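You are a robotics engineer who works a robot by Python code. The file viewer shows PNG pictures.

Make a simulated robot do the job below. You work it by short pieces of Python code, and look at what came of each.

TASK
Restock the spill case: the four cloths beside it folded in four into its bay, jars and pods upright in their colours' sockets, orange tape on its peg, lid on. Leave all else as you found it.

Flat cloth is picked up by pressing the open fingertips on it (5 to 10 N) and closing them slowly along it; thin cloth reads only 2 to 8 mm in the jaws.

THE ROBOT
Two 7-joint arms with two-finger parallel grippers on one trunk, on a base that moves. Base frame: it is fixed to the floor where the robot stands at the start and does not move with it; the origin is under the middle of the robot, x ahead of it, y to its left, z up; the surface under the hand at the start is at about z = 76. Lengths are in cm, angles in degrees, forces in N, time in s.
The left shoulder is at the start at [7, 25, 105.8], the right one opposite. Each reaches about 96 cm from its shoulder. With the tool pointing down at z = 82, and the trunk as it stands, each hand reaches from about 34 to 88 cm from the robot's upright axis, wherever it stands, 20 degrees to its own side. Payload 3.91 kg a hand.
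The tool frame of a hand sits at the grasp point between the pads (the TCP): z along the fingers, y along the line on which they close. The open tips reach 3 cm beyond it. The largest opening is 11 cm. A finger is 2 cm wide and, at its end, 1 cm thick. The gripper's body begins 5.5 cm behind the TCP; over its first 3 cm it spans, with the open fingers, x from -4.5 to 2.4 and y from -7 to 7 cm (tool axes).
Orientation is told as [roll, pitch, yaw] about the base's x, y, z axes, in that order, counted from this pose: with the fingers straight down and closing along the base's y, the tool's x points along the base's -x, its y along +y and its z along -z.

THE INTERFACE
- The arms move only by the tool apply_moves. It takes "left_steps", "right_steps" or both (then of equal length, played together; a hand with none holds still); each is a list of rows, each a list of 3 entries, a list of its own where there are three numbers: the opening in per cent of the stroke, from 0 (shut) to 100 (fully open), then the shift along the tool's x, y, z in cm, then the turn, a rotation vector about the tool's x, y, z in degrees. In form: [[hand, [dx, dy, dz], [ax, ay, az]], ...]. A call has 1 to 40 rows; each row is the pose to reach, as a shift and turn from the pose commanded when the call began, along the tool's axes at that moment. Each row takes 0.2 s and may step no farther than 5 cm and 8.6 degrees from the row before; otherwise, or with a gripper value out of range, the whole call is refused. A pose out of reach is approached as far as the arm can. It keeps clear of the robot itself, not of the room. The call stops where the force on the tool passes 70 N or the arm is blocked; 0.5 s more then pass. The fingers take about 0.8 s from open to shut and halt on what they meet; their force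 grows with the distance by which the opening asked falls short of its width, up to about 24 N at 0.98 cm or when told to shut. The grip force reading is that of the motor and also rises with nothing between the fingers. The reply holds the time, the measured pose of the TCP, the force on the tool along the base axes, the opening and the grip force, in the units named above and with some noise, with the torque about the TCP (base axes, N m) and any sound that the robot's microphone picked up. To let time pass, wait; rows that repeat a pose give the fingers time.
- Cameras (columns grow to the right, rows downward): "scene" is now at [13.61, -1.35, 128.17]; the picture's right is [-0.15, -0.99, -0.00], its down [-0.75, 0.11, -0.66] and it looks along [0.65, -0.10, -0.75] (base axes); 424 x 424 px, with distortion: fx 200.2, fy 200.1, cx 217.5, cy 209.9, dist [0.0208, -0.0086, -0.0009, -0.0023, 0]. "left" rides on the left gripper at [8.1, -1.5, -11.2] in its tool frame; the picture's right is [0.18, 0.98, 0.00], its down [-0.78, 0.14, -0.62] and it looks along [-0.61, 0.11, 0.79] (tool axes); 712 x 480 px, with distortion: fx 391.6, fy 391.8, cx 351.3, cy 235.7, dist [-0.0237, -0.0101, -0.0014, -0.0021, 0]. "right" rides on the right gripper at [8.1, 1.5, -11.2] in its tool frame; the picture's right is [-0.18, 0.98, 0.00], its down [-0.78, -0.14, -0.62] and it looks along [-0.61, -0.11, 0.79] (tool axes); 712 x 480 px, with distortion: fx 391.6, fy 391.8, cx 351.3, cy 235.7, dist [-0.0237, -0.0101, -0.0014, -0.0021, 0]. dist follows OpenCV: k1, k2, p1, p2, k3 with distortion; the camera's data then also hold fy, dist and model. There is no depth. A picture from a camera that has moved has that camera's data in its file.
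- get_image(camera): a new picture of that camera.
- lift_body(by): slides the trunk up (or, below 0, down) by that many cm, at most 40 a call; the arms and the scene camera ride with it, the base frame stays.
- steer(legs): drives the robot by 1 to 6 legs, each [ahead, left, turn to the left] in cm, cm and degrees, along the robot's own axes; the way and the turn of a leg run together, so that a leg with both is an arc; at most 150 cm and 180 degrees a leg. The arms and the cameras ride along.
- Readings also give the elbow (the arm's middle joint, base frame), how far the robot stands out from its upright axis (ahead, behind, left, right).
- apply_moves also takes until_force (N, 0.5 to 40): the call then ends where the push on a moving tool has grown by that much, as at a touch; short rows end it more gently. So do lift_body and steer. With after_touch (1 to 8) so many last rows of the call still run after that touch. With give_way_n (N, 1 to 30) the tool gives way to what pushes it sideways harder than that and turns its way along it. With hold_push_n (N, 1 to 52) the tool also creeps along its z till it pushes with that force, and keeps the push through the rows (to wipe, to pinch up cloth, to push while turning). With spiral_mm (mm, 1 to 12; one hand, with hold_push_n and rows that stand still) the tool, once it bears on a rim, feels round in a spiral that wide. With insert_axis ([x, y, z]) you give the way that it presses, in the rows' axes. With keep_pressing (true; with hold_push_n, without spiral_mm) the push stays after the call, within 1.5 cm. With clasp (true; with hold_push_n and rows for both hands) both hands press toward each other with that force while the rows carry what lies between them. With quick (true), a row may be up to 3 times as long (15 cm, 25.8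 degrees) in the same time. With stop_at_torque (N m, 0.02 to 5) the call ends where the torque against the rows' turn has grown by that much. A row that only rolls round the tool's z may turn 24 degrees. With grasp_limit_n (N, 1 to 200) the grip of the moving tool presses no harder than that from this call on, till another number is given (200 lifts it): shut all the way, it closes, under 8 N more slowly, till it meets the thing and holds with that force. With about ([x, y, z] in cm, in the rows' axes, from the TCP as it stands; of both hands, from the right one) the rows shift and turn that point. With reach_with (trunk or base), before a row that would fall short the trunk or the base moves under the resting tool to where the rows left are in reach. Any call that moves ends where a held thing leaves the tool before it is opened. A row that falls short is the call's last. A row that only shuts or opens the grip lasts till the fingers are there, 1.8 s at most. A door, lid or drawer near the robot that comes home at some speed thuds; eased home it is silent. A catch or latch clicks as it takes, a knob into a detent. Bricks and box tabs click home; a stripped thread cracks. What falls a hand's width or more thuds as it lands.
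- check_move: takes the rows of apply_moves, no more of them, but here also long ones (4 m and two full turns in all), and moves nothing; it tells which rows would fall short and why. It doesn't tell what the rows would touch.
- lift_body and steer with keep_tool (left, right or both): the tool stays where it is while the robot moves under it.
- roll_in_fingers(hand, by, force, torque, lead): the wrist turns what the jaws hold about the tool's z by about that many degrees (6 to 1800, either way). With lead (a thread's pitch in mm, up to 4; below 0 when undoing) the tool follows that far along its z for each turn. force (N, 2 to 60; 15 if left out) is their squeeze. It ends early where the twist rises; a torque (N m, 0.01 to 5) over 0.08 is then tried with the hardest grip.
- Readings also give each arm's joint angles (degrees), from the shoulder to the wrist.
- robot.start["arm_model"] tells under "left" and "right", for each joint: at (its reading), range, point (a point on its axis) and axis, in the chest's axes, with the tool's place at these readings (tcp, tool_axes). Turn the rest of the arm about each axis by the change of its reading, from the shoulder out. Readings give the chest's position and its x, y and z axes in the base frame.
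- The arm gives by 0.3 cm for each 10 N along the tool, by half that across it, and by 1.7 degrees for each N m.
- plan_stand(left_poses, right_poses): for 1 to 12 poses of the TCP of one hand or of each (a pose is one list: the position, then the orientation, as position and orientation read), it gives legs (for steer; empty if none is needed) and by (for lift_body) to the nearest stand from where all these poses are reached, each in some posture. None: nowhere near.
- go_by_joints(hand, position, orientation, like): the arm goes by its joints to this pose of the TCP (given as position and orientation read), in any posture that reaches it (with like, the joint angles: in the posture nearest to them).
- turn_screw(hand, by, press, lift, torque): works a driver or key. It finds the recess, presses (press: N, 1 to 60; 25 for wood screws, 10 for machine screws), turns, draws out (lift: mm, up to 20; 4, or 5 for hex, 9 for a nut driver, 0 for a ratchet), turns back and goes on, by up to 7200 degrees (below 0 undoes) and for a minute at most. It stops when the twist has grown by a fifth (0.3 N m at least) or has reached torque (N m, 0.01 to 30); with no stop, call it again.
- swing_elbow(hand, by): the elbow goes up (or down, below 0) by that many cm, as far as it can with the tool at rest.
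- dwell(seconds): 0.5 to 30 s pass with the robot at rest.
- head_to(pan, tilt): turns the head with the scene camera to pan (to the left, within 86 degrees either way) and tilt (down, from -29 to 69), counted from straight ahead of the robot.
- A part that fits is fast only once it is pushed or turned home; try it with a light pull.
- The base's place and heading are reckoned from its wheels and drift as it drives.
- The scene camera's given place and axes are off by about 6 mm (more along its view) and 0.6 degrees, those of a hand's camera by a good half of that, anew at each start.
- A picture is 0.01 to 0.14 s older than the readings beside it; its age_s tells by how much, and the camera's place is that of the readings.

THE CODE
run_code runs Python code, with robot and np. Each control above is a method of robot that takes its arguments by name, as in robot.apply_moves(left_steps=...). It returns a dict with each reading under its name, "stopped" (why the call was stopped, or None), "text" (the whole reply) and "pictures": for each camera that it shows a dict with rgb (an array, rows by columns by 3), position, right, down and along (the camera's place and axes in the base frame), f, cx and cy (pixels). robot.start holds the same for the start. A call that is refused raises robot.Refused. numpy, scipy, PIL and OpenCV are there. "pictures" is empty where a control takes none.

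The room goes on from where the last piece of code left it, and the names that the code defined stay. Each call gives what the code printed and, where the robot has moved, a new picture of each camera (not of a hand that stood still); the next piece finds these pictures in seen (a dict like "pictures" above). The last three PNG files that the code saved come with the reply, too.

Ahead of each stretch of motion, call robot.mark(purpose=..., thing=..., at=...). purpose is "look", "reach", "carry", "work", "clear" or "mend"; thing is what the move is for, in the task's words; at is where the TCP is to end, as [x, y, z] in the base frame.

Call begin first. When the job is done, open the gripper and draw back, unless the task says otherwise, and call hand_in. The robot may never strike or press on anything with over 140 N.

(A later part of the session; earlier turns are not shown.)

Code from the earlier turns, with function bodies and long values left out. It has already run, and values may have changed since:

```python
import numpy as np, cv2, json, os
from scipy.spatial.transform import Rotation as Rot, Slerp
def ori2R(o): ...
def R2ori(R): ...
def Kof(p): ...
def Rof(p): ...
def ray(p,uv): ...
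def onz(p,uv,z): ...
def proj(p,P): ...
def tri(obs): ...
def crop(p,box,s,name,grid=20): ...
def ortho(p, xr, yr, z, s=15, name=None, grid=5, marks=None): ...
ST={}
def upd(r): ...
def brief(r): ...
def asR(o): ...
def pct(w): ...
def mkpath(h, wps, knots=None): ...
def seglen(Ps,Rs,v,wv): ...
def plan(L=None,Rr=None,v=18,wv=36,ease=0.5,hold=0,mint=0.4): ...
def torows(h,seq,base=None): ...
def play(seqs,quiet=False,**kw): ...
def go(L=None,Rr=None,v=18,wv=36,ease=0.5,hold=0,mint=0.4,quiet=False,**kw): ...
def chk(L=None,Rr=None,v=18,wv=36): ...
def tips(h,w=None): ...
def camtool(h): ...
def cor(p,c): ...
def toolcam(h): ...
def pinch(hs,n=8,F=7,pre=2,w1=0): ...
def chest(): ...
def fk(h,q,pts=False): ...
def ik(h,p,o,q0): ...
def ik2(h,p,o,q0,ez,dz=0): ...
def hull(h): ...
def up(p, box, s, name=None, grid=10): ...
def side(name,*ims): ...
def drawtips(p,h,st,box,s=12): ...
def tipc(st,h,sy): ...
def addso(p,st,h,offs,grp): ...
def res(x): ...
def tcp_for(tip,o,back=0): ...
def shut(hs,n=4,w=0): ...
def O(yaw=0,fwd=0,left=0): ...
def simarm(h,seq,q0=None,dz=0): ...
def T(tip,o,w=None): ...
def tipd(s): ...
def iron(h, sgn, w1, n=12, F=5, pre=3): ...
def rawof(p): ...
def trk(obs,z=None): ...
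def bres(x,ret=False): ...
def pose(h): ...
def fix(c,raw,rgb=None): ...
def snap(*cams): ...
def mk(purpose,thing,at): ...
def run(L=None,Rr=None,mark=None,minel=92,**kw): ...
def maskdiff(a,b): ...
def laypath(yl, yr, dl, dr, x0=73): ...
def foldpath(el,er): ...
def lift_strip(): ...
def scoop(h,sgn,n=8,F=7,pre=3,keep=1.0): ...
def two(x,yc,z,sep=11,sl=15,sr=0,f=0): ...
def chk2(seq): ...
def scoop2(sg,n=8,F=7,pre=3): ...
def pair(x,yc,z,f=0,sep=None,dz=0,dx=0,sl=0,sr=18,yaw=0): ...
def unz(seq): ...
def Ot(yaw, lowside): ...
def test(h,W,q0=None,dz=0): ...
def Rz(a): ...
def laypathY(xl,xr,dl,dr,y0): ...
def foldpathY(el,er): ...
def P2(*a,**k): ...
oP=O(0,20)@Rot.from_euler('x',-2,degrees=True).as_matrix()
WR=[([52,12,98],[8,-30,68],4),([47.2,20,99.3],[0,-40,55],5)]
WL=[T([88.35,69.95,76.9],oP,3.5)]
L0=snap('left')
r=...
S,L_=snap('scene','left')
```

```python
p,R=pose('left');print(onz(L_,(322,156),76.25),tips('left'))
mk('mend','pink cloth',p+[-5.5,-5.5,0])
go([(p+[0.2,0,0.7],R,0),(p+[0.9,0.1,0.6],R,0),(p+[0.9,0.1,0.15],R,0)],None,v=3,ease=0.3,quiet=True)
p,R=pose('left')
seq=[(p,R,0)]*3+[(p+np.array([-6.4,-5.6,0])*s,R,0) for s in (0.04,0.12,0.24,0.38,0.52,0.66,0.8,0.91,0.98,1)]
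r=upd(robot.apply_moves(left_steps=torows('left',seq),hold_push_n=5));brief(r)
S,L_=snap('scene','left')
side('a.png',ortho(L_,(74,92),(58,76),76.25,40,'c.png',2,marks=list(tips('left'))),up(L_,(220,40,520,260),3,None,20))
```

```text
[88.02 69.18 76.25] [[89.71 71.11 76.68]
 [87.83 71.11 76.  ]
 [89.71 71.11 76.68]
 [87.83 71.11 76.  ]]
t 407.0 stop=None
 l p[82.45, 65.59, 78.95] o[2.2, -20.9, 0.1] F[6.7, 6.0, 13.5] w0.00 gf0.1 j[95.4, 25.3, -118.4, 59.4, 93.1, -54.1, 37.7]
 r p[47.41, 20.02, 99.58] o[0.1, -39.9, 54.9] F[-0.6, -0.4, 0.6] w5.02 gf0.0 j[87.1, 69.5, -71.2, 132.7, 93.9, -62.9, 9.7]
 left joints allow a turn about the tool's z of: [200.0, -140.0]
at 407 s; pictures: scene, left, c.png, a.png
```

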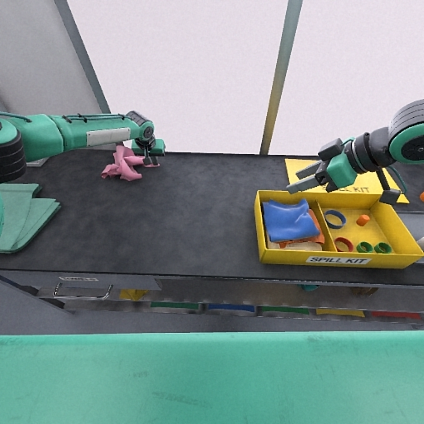

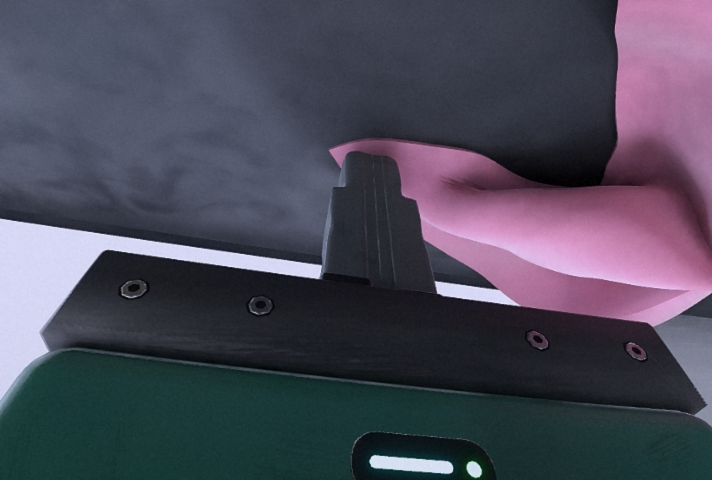

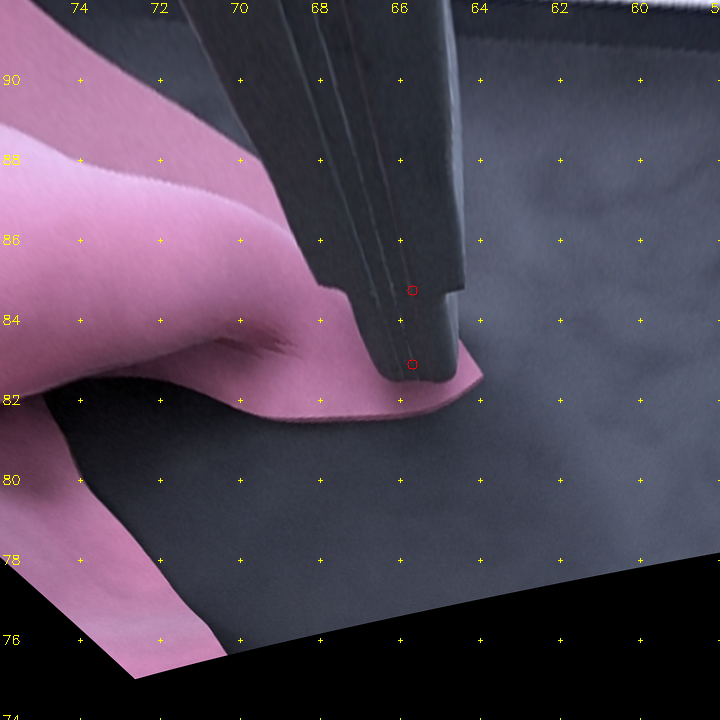

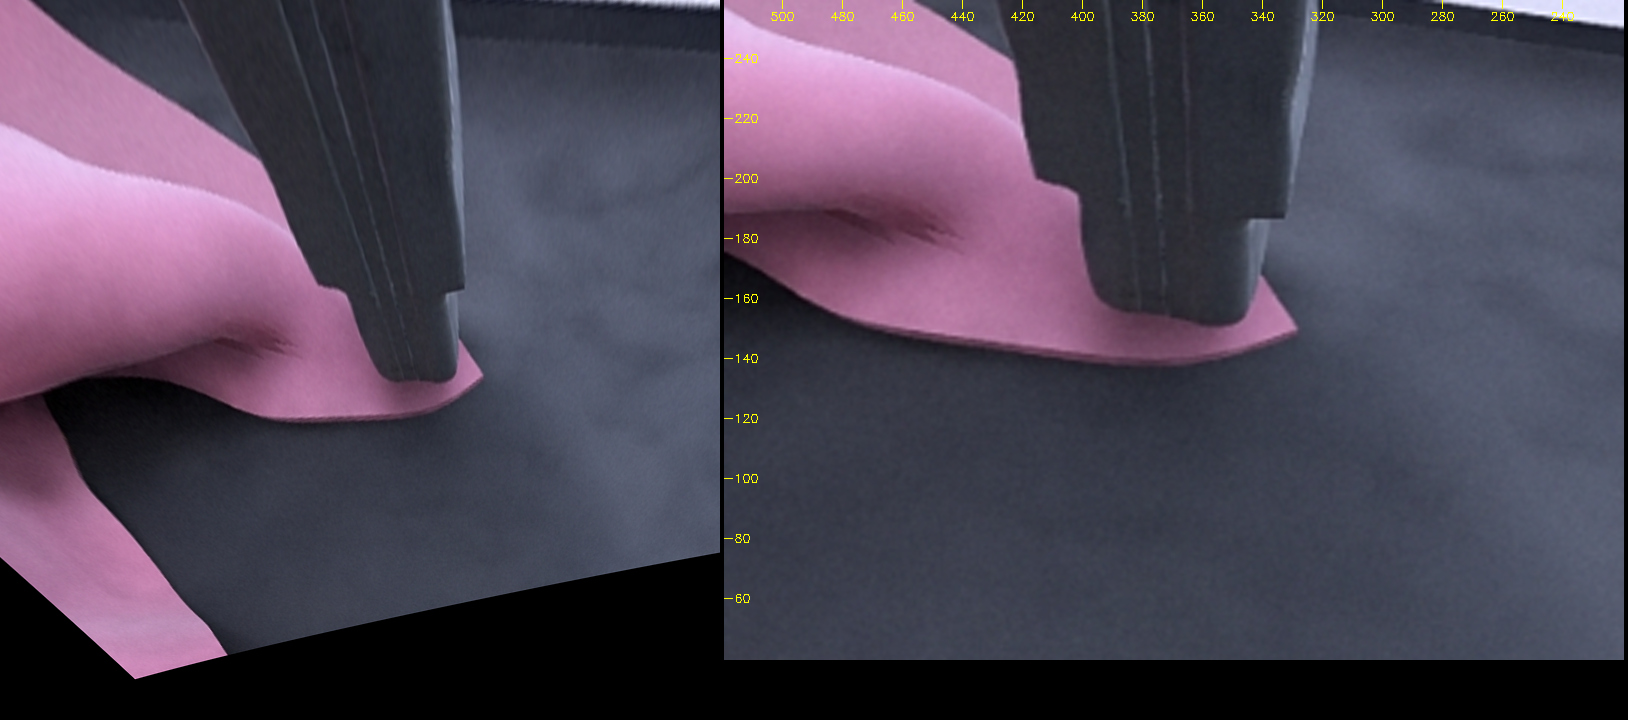

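```python
oP=O(0,3)@Rot.from_euler('x',-2,degrees=True).as_matrix()
t=tips('left').mean(0)
WL=[T(t+[-0.2,-0.1,1.5],O(0,18),0.5),T([82.9,64.7,78.2],O(0,8),3.5),T([82.85,64.55,77.3],oP,3.5)]
r=run(WL,None,mark=('mend','pink cloth',WL[-1][0]),v=4,wv=20,ease=0.4)
S,L_=snap('scene','left')
side('a.png',ortho(L_,(74,92),(58,76),76.25,40,'c.png',2,marks=list(tips('left'))),up(L_,(220,40,520,260),3,None,20))
```

```text
rows 6 every row is in reach
left end q [  91.   14. -113.   33.  107.  -76.   18.] min elbow z 105.9
t 408.8 stop=None
 l p[82.1, 64.14, 79.32] o[1.4, -1.9, -0.4] F[0.0, -0.2, -0.3] w3.55 gf0.0 j[90.8, 15.4, -112.0, 36.7, 106.2, -76.2, 19.6]
 r p[47.44, 19.98, 99.57] o[0.2, -39.9, 54.9] F[-0.4, -0.4, 0.3] w5.02 gf0.1 j[87.2, 69.6, -71.1, 132.8, 93.9, -63.0, 9.8]
 left joints allow a turn about the tool's z of: [190.0, -150.0]
at 409 s; pictures: scene, left, c.png, a.png
```

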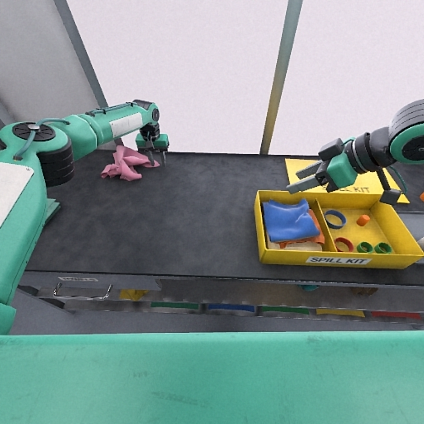

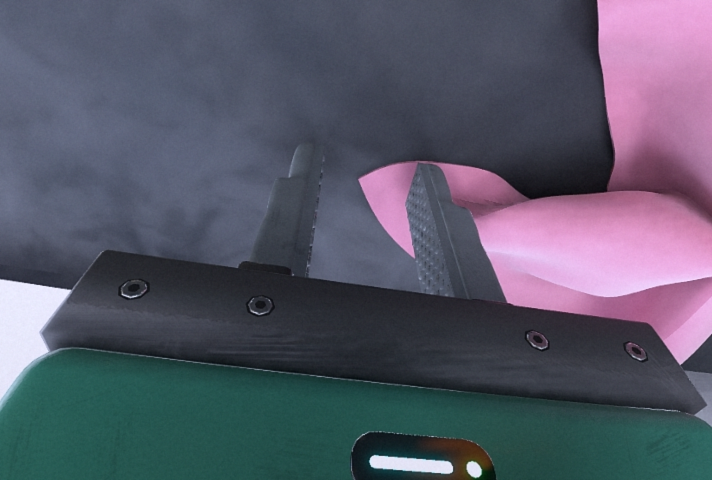

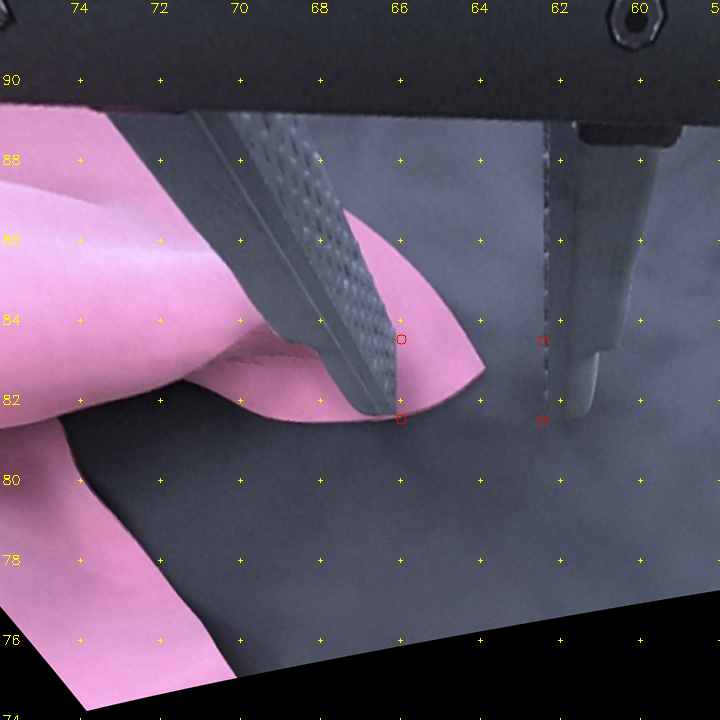

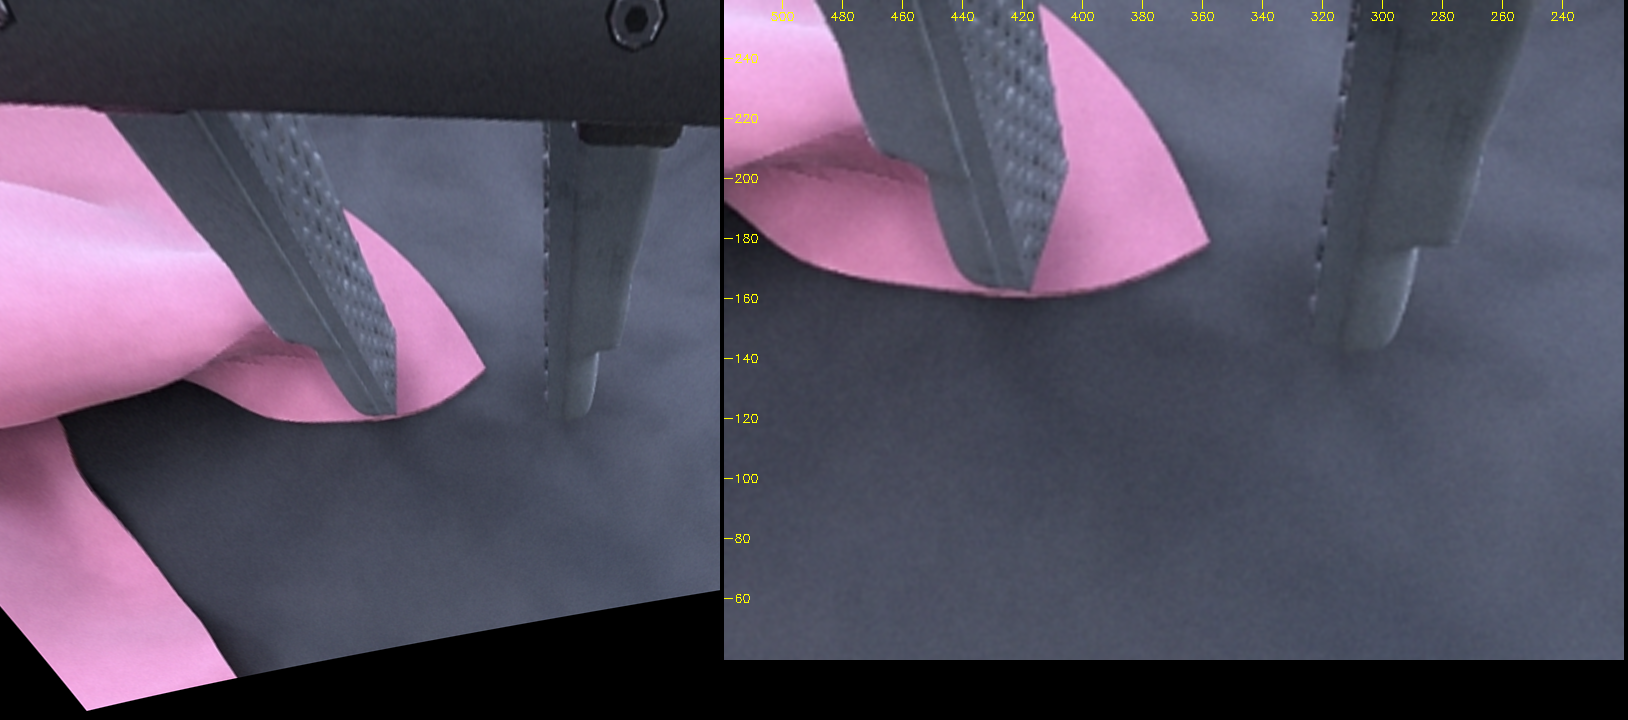

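```python
oP=O(0,1.5)@Rot.from_euler('x',-2.3,degrees=True).as_matrix()
WL=[T([83.0,64.5,76.55],oP,3.5)]
r=run(WL,None,mark=('mend','pink cloth',WL[-1][0]),v=3,ease=0.3)
print(tips('left'))
if r: r=scoop('left',1)
S,L_=snap('scene','left')
up(L_,(240,60,500,260),3,'a.png',20);
```

```text
rows 5 every row is in reach
left end q [  89.   11. -112.   28.  107.  -78.   16.] min elbow z 104.8
t 409.9 stop=None
 l p[82.7, 64.35, 79.39] o[2.5, -1.8, 0.1] F[0.0, 0.0, -0.2] w3.55 gf0.1 j[90.3, 13.6, -112.1, 33.0, 105.9, -77.2, 18.5]
 r p[47.44, 19.96, 99.56] o[0.2, -39.9, 54.9] F[-0.3, -0.4, 0.1] w5.02 gf0.1 j[87.1, 69.6, -71.1, 132.8, 93.9, -63.0, 9.8]
 left joints allow a turn about the tool's z of: [190.0, -150.0]
[[84.09 62.68 76.52]
 [82.09 62.68 76.46]
 [84.08 66.23 76.68]
 [82.08 66.22 76.62]]
t 413.1 stop=None
 l p[82.66, 65.44, 78.88] o[2.6, -1.7, 0.3] F[0.9, 2.9, 8.2] w0.19 gf14.5 j[89.4, 14.0, -111.3, 32.0, 105.0, -77.3, 17.4]
 r p[47.42, 20.03, 99.58] o[0.2, -40.0, 55.0] F[-0.4, -0.5, 0.1] w5.02 gf0.1 j[87.1, 69.5, -71.2, 132.7, 93.9, -62.9, 9.7]
 left joints allow a turn about the tool's z of: [190.0, -150.0]
at 413 s; pictures: scene, left, a.png
```

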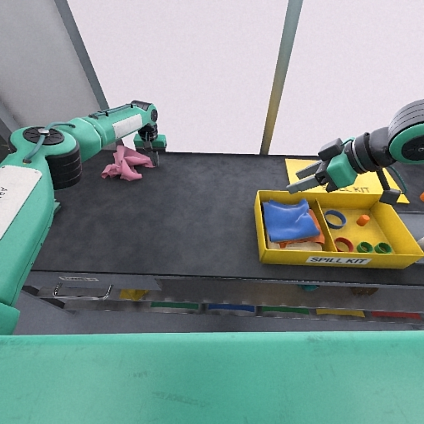

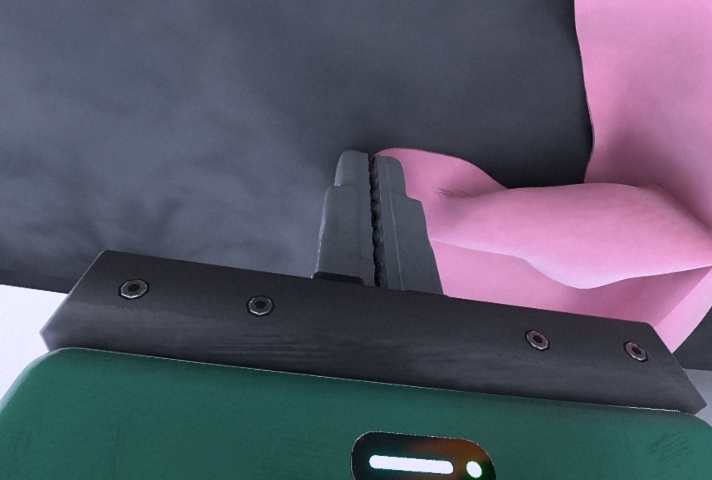

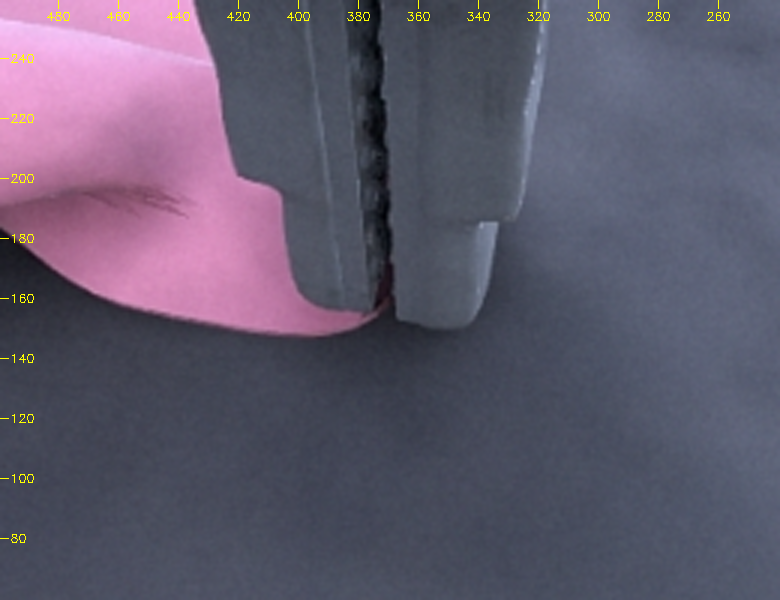

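```python
WL=[T([82.5,65.8,80.5],O(0,5),0),T([80,66,94],O(3,10),0),T([76,59,110],O(6,10),0),T([72,51,119.5],O(10,8),0)]
WR=[([48,26,99.5],[0,-50,35],5),([49,35,99],[0,-58,15],5)]
r=run(WL,WR,mark=('work','pink cloth',WL[-1][0]),v=14,ease=1.0)
upd(robot.dwell(seconds=3))
S,L_,R_=snap('scene','left','right');print(ST['left_grip_width'],ST['left_grip_force'])
side('a.png',crop(S,(130,30,240,200),4.6,None,10),up(R_,(260,0,620,300),2.6,grid=20))
```

```text
rows 17 every row is in reach
left end q [ 125.   10. -103.   45.  115. -103.   45.] min elbow z 104.9
right end q [ 86.  33. -80. 139.  35. -94.  83.] min elbow z 103.9
t 418.6 stop=None
 l p[71.24, 50.86, 121.95] o[-1.6, -7.7, 10.2] F[0.0, -0.1, -0.5] w0.19 gf14.3 j[125.1, 11.6, -103.3, 49.2, 115.1, -101.6, 47.5]
 r p[49.24, 34.94, 99.14] o[-0.4, -57.8, 15.3] F[0.1, -0.1, 0.1] w5.02 gf0.1 j[85.6, 33.0, -79.1, 139.2, 35.6, -95.3, 83.1]
 left joints allow a turn about the tool's z of: [220.0, -130.0] | right joints allow a turn about the tool's z of: [160.0, -320.0]
0.19 14.0
at 422 s; pictures: scene, right, left, a.png
```

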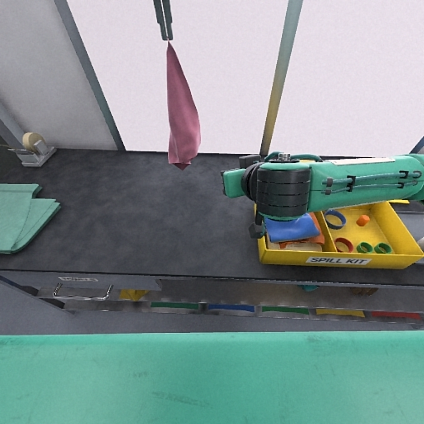

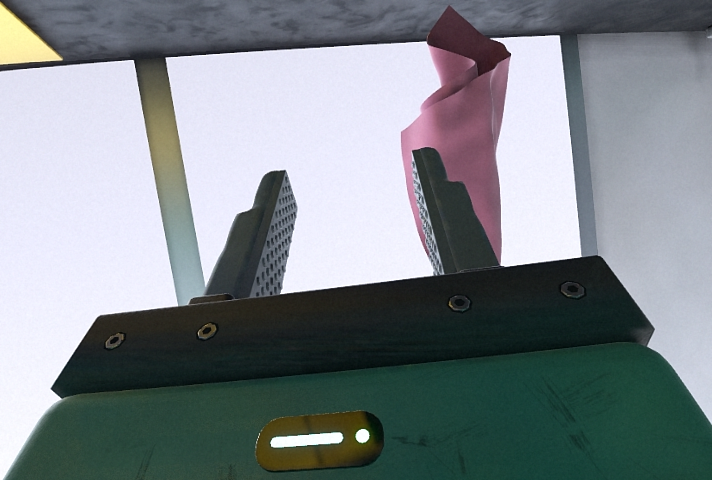

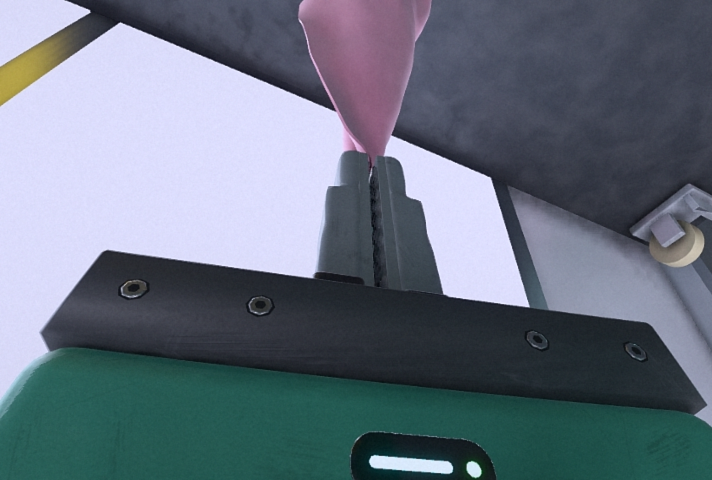

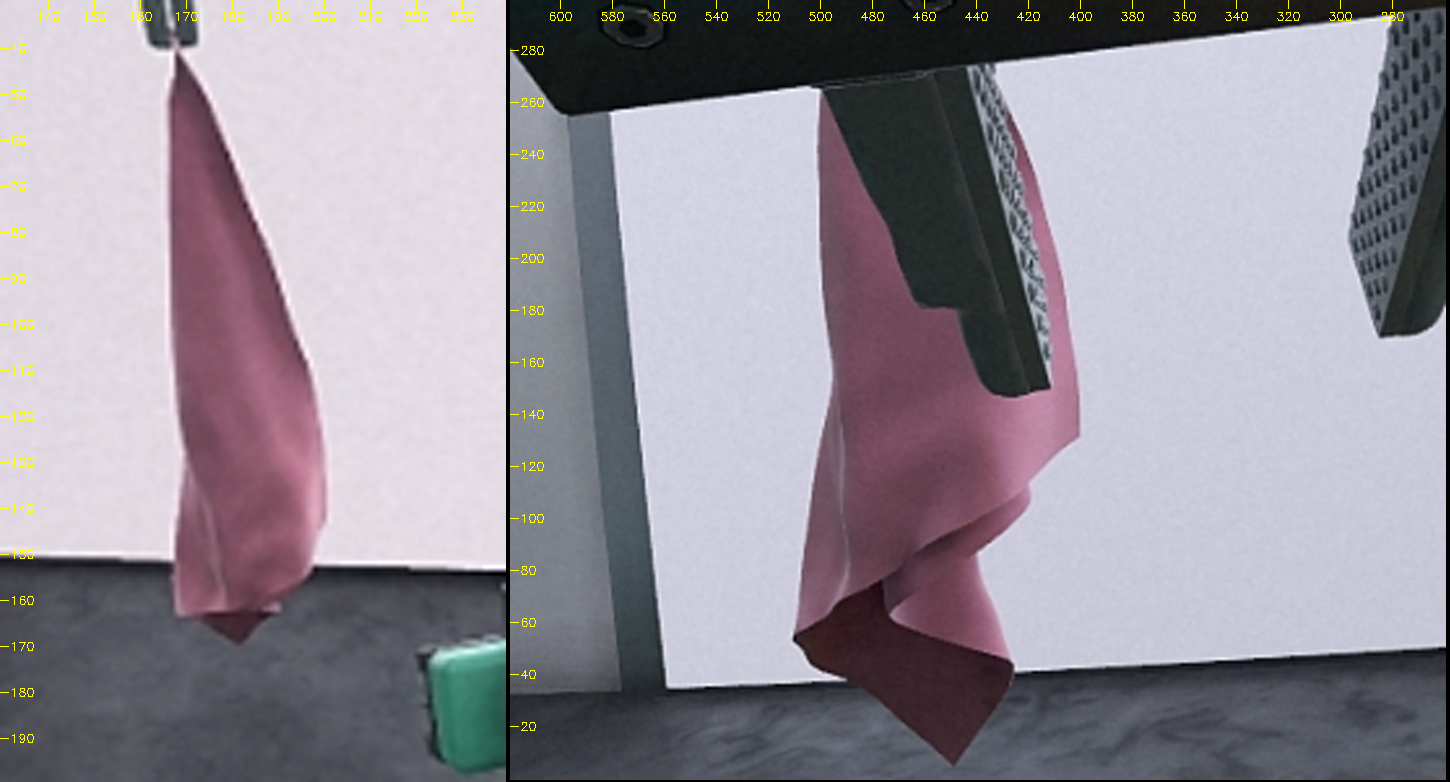

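```python
A=tips('left').mean(0);print(A)
for a,b in [((200.5,143),(400.5,131)),((181.5,169.5),(449,5)),((167.5,163),(510,54)),((178,162),(489,70)),((190,159),(450,95)),((197,153),(421,112))]:
    X=tri([(S,a),(R_,b)]);print(a,X,np.linalg.norm(X[0]-A).round(1))
side('a.png',crop(S,(160,110,210,175),12,None,10),up(R_,(385,0,525,170),4.6,grid=20))
up(L_,(280,0,460,180),4.4,'b.png',20);
```

```text
[ 71.93  50.83 119.15]
(200.5, 143) (array([73.77, 45.18, 91.85]), [0.08878863107690207, 0.08878863107687655]) 27.9
(181.5, 169.5) (array([76.84, 53.64, 78.32]), [0.0316957846806432, 0.031695784680634734]) 41.2
(167.5, 163) (array([71.29, 56.85, 85.8 ]), [0.17192217727867232, 0.1719221772786521]) 33.9
(178, 162) (array([68.54, 52.61, 88.11]), [0.0324897245651432, 0.03248972456515155]) 31.3
(190, 159) (array([67.51, 48.22, 90.16]), [0.1822419498199626, 0.18224194981997757]) 29.4
(197, 153) (array([69.44, 46.07, 91.  ]), [0.07883580316155465, 0.07883580316154928]) 28.7
at 422 s; pictures: a.png, b.png
```

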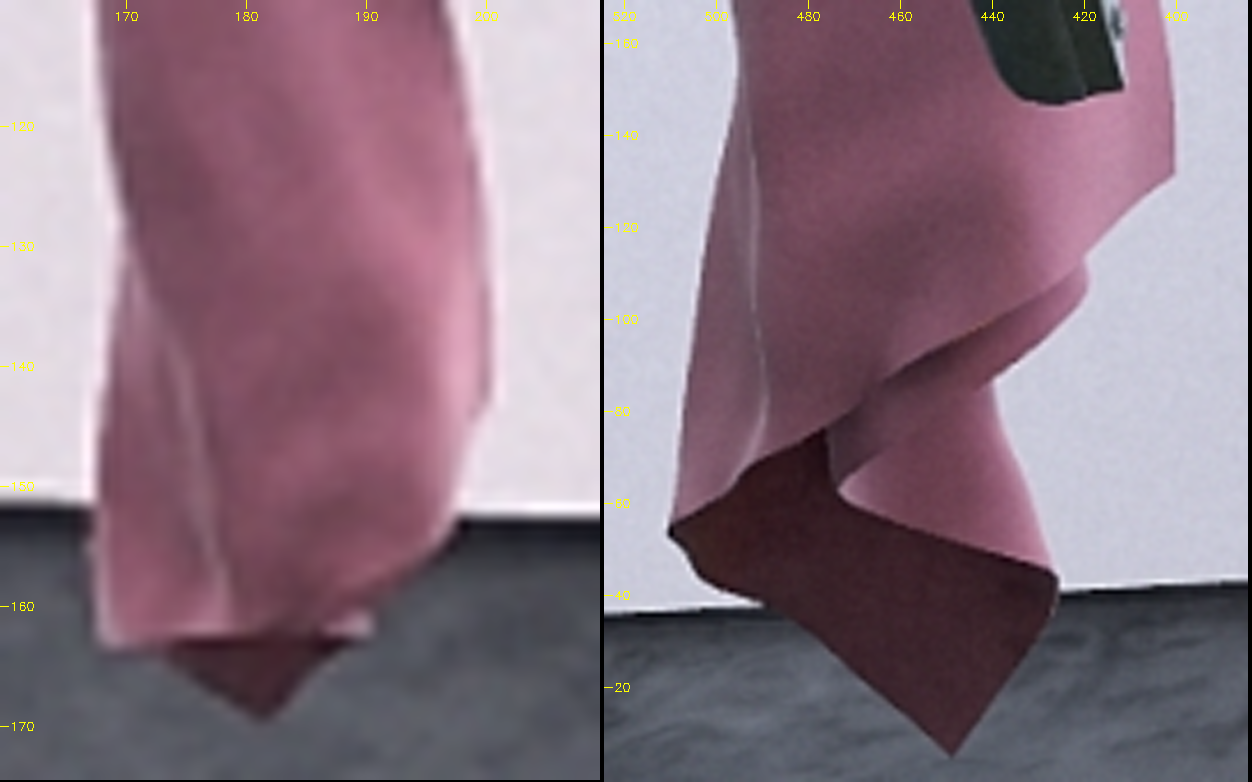

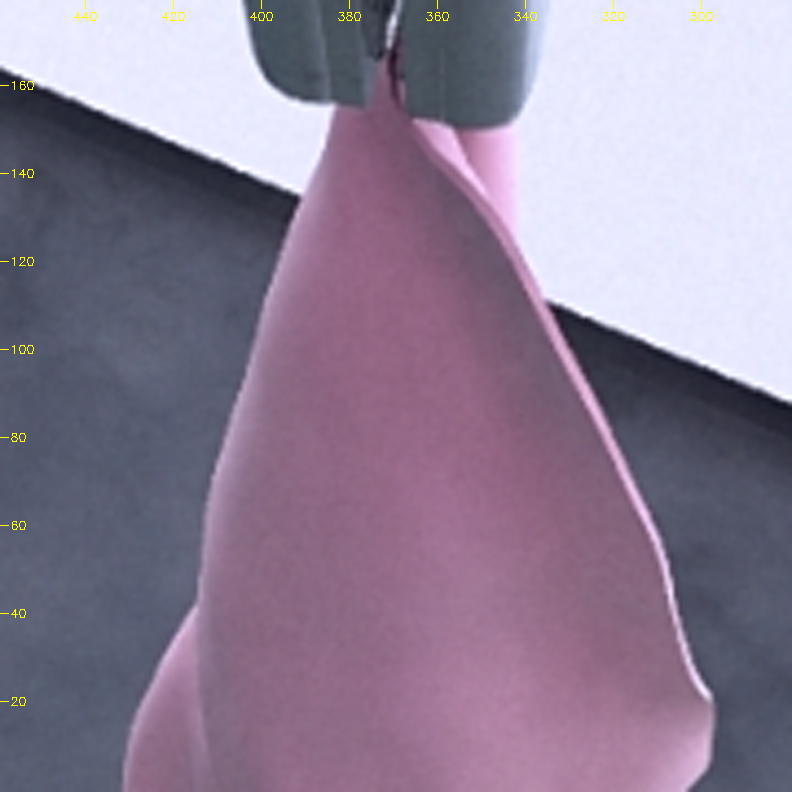

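```python
A0=A.copy();B0=np.array([73.77,45.18,91.85])
An=np.array([71.5,50,119.5]);ang=-130
Bn=An+Rz(ang)@(B0-A0);print(Bn)
oL0=pose('left')[1]
WL=[T([71.7,50.4,119.4],Rz(ang/2)@oL0,0),T(An,Rz(ang)@oL0,0)]
oR=asR([0,-60,38])
WR=[(tcp_for(Bn-0.9*oR[:,0],oR,9),oR,3.6)]
r=run(WL,WR,mark=('reach','pink cloth',WR[-1][0]),v=12,wv=34,ease=1.2)
if r:
    upd(robot.dwell(seconds=3))
    S,L_,R_=snap('scene','left','right')
    side('a.png',crop(S,(130,30,240,200),4.6,None,10),up(R_,(200,0,560,300),2.6,grid=20))
```

```text
[65.99 52.22 92.2 ]
rows 21 every row is in reach
left end q [ 121.    1. -104.   23.  123. -115.  -93.] min elbow z 125.3
right end q [ 85.  26. -81. 117.  39. -63.  61.] min elbow z 103.1
t 430.3 stop=None
 l p[71.52, 50.32, 122.27] o[-1.7, -7.5, -119.7] F[0.4, -0.7, -0.5] w0.19 gf14.6 j[119.5, 4.1, -95.0, 29.0, 115.6, -115.7, -88.7]
 r p[58.33, 46.12, 99.27] o[-0.3, -60.0, 38.0] F[-0.2, -0.4, 0.0] w3.52 gf0.1 j[85.0, 26.0, -80.1, 117.7, 38.9, -64.2, 61.3]
 left joints allow a turn about the tool's z of: [80.0, -270.0] | right joints allow a turn about the tool's z of: [170.0, -330.0]
at 433 s; pictures: scene, right, left, a.png
```

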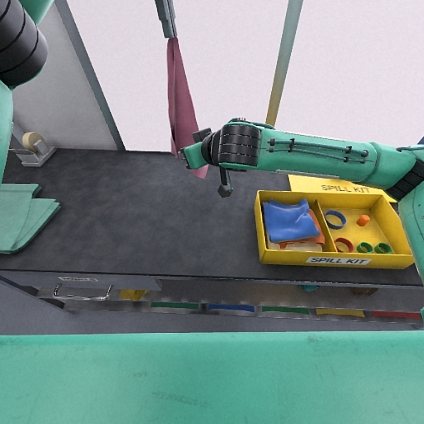

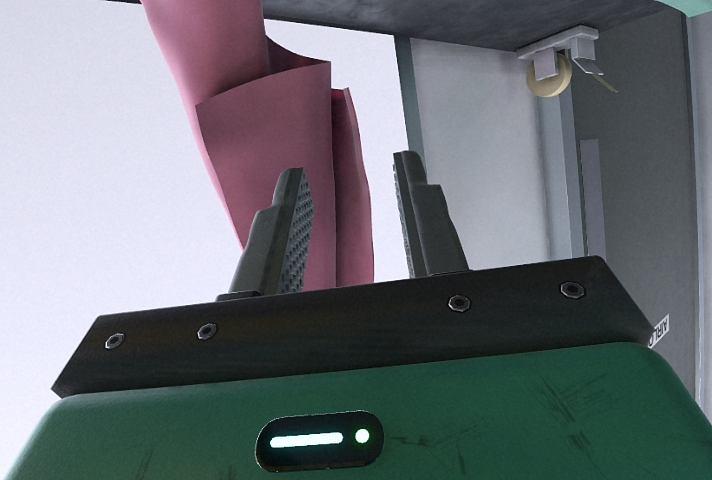

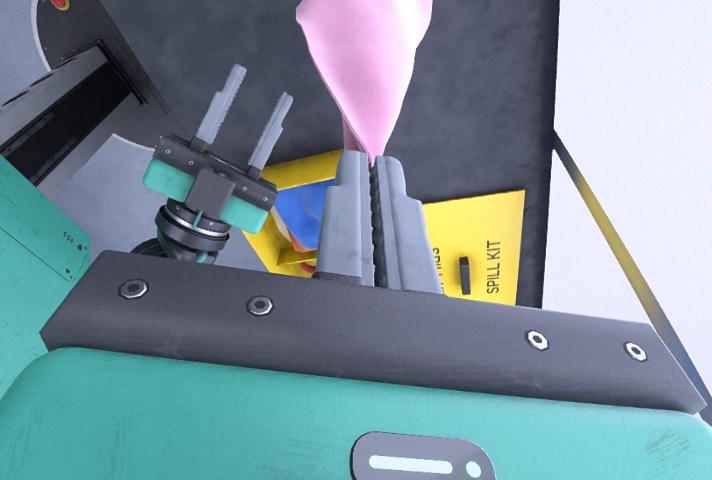

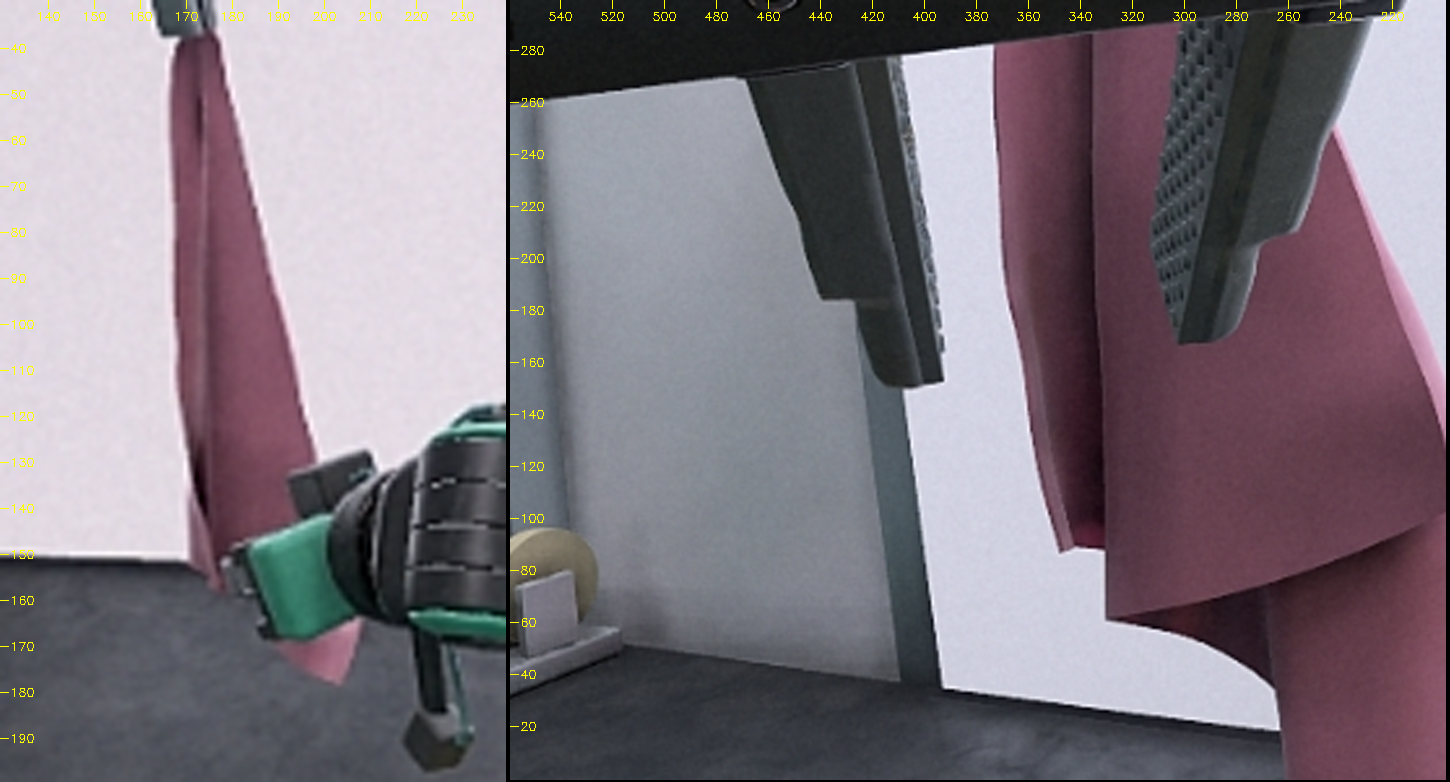

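```python
A=tips('left').mean(0);Bn=A+Rz(ang)@(B0-A0)
print(Bn,proj(R_,Bn),proj(S,Bn),proj(L_,Bn))
for uv in [(348,87),(331,61),(197,104)]:
    d=ray(R_,uv)[0];o=np.array(R_['position'])
    for s in range(22,34,2):
        X=o+d*s;print(uv,s,X,np.linalg.norm(X-A).round(1),proj(S,X).round(1))
side('a.png',crop(S,(160,110,200,170),13,None,10),up(R_,(250,20,400,190),4.6,grid=20))
```

```text
[66.02 52.21 92.17] [349.15  90.09] [176.48 155.92] [311.02  -8.61]
(348, 87) 22 [63.9  50.71 92.61] 27.9 [180.4 158.8]
(348, 87) 24 [65.51 51.81 92.14] 28.0 [177.6 157. ]
(348, 87) 26 [67.11 52.91 91.67] 28.3 [174.9 155.2]
(348, 87) 28 [68.72 54.01 91.2 ] 28.7 [172.3 153.5]
(348, 87) 30 [70.32 55.1  90.73] 29.2 [169.8 151.9]
(348, 87) 32 [71.93 56.2  90.26] 29.9 [167.5 150.3]
(331, 61) 22 [63.98 49.95 91.29] 29.2 [183.6 162.3]
(331, 61) 24 [65.59 50.97 90.7 ] 29.4 [181.  160.7]
(331, 61) 26 [67.2  52.   90.11] 29.7 [178.6 159.2]
(331, 61) 28 [68.81 53.03 89.52] 30.2 [176.2 157.7]
(331, 61) 30 [70.42 54.05 88.93] 30.8 [174.  156.4]
(331, 61) 32 [72.04 55.08 88.35] 31.5 [171.8 155. ]
(197, 104) 22 [67.04 43.66 92.61] 28.0 [204.1 152.7]
(197, 104) 24 [68.93 44.12 92.14] 28.1 [202.9 150.6]
(197, 104) 26 [70.82 44.57 91.67] 28.3 [201.8 148.5]
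(197, 104) 28 [72.71 45.03 91.2 ] 28.7 [200.7 146.5]
(197, 104) 30 [74.6  45.48 90.73] 29.3 [199.7 144.6]
(197, 104) 32 [76.49 45.94 90.26] 29.9 [198.7 142.8]
at 433 s; pictures: a.png
```

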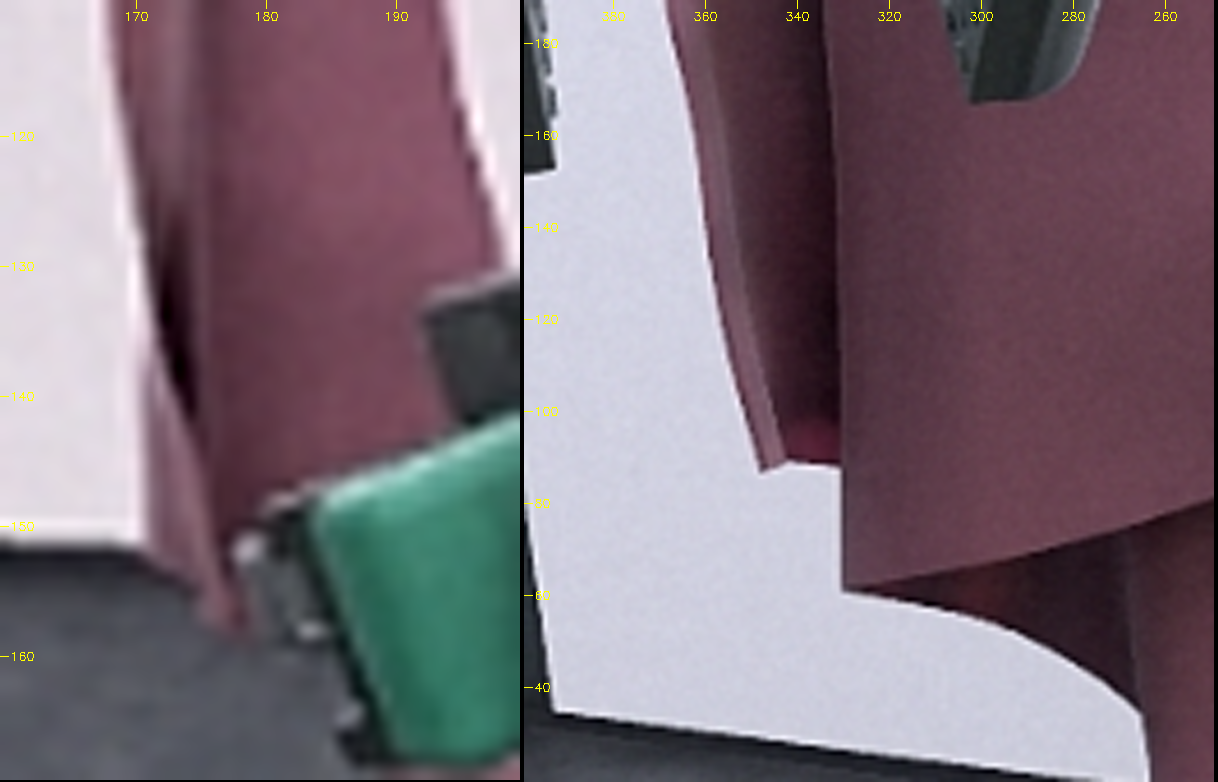

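```python
Bn=np.array([65.4,51.75,92.2]);oR=asR([0,-60,42])
tip=Bn-0.9*oR[:,0]+0.5*oR[:,1]
WR=[(tcp_for(tip,oR,3),oR,3.4),(tcp_for(tip,oR,-2.3),oR,3.4)]
r=run(None,WR,mark=('reach','pink cloth',WR[-1][0]),v=8)
R_,L_,S=snap('right','left','scene')
side('a.png',up(R_,(240,60,500,290),3.6,None,20),crop(S,(150,110,210,180),11,None,10));print(proj(R_,Bn),proj(R_,tips('right')))
```

```text
rows 6 every row is in reach
right end q [ 81.  18. -84. 100.  37. -51.  54.] min elbow z 100.1
t 435.7 stop=None
 l p[71.52, 50.33, 122.27] o[-1.7, -7.5, -119.7] F[0.3, -0.9, -0.4] w0.19 gf13.8 j[119.6, 4.1, -95.0, 29.1, 115.7, -115.7, -88.6]
 r p[65.17, 52.0, 93.56] o[0.0, -60.2, 41.8] F[-0.4, -0.4, 0.1] w3.52 gf0.1 j[80.8, 17.9, -83.4, 100.6, 36.8, -51.7, 54.2]
 right joints allow a turn about the tool's z of: [170.0, -330.0]
[332.69 192.33] [[314.32 205.68]
 [303.32 165.37]
 [393.77 194.16]
 [388.55 152.08]]
at 436 s; pictures: scene, right, a.png
```

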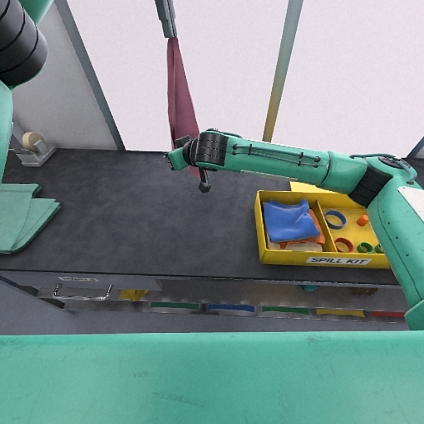

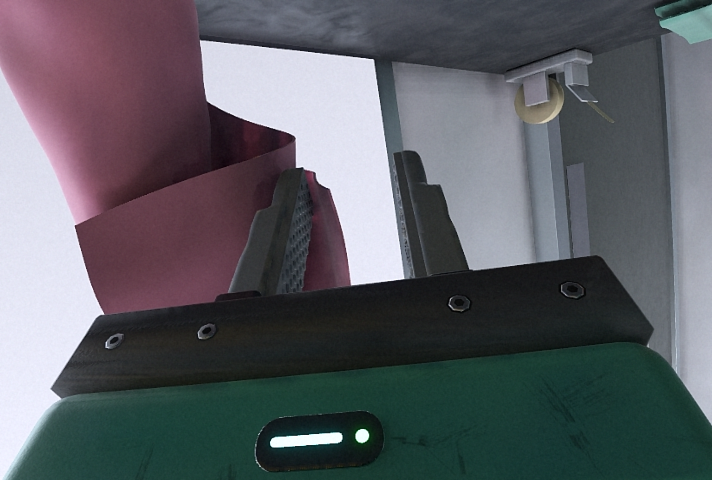

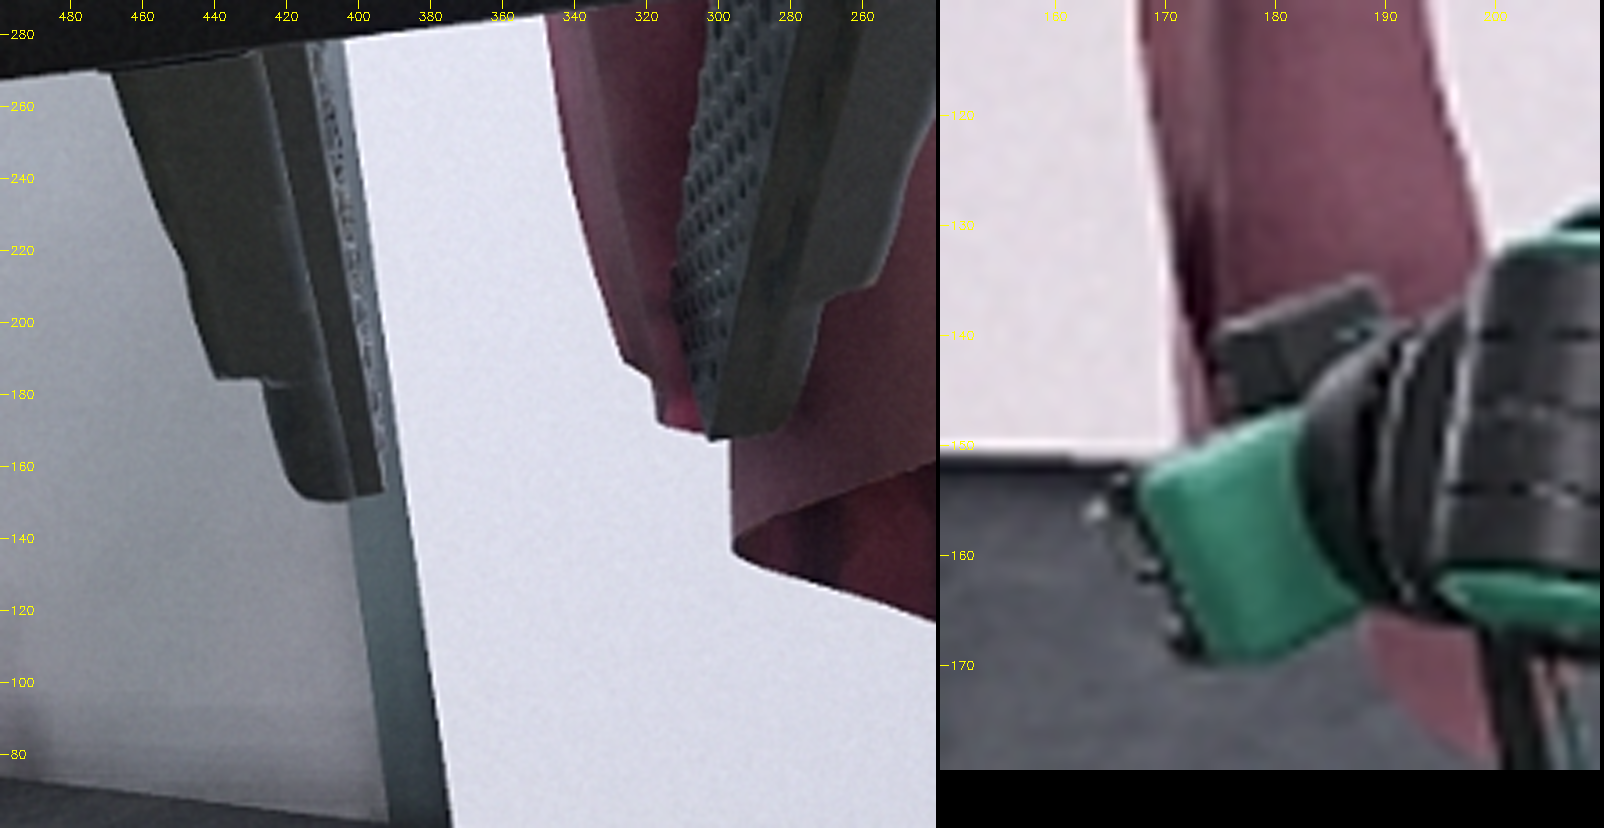

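```python
p,R=pose('right')
mk('reach','pink cloth',p)
go(None,[(p-0.9*R[:,1]+0.2*R[:,2],R,0)],v=1,ease=0.2,hold=2)
R_,L_=snap('right','left')
up(R_,(240,60,500,290),4,'a.png',grid=20);print(ST['right_grip_width'],ST['right_grip_force'],tips('right').mean(0),tips('left').mean(0))
```

```text
t 438.2 stop=None
 l p[71.51, 50.34, 122.27] o[-1.7, -7.5, -119.7] F[0.3, -0.9, -0.4] w0.19 gf14.5 j[119.6, 4.1, -95.0, 29.1, 115.7, -115.7, -88.6]
 r p[65.87, 51.52, 93.5] o[0.3, -60.0, 41.6] F[-0.5, -0.3, 0.3] w0.19 gf24.4 j[80.8, 18.4, -83.4, 99.7, 37.9, -50.7, 52.9]
 right joints allow a turn about the tool's z of: [170.0, -330.0]
0.19 24.4 [67.63 53.26 91.76] [ 71.53  50.02 119.47]
at 438 s; pictures: scene, right, a.png
```

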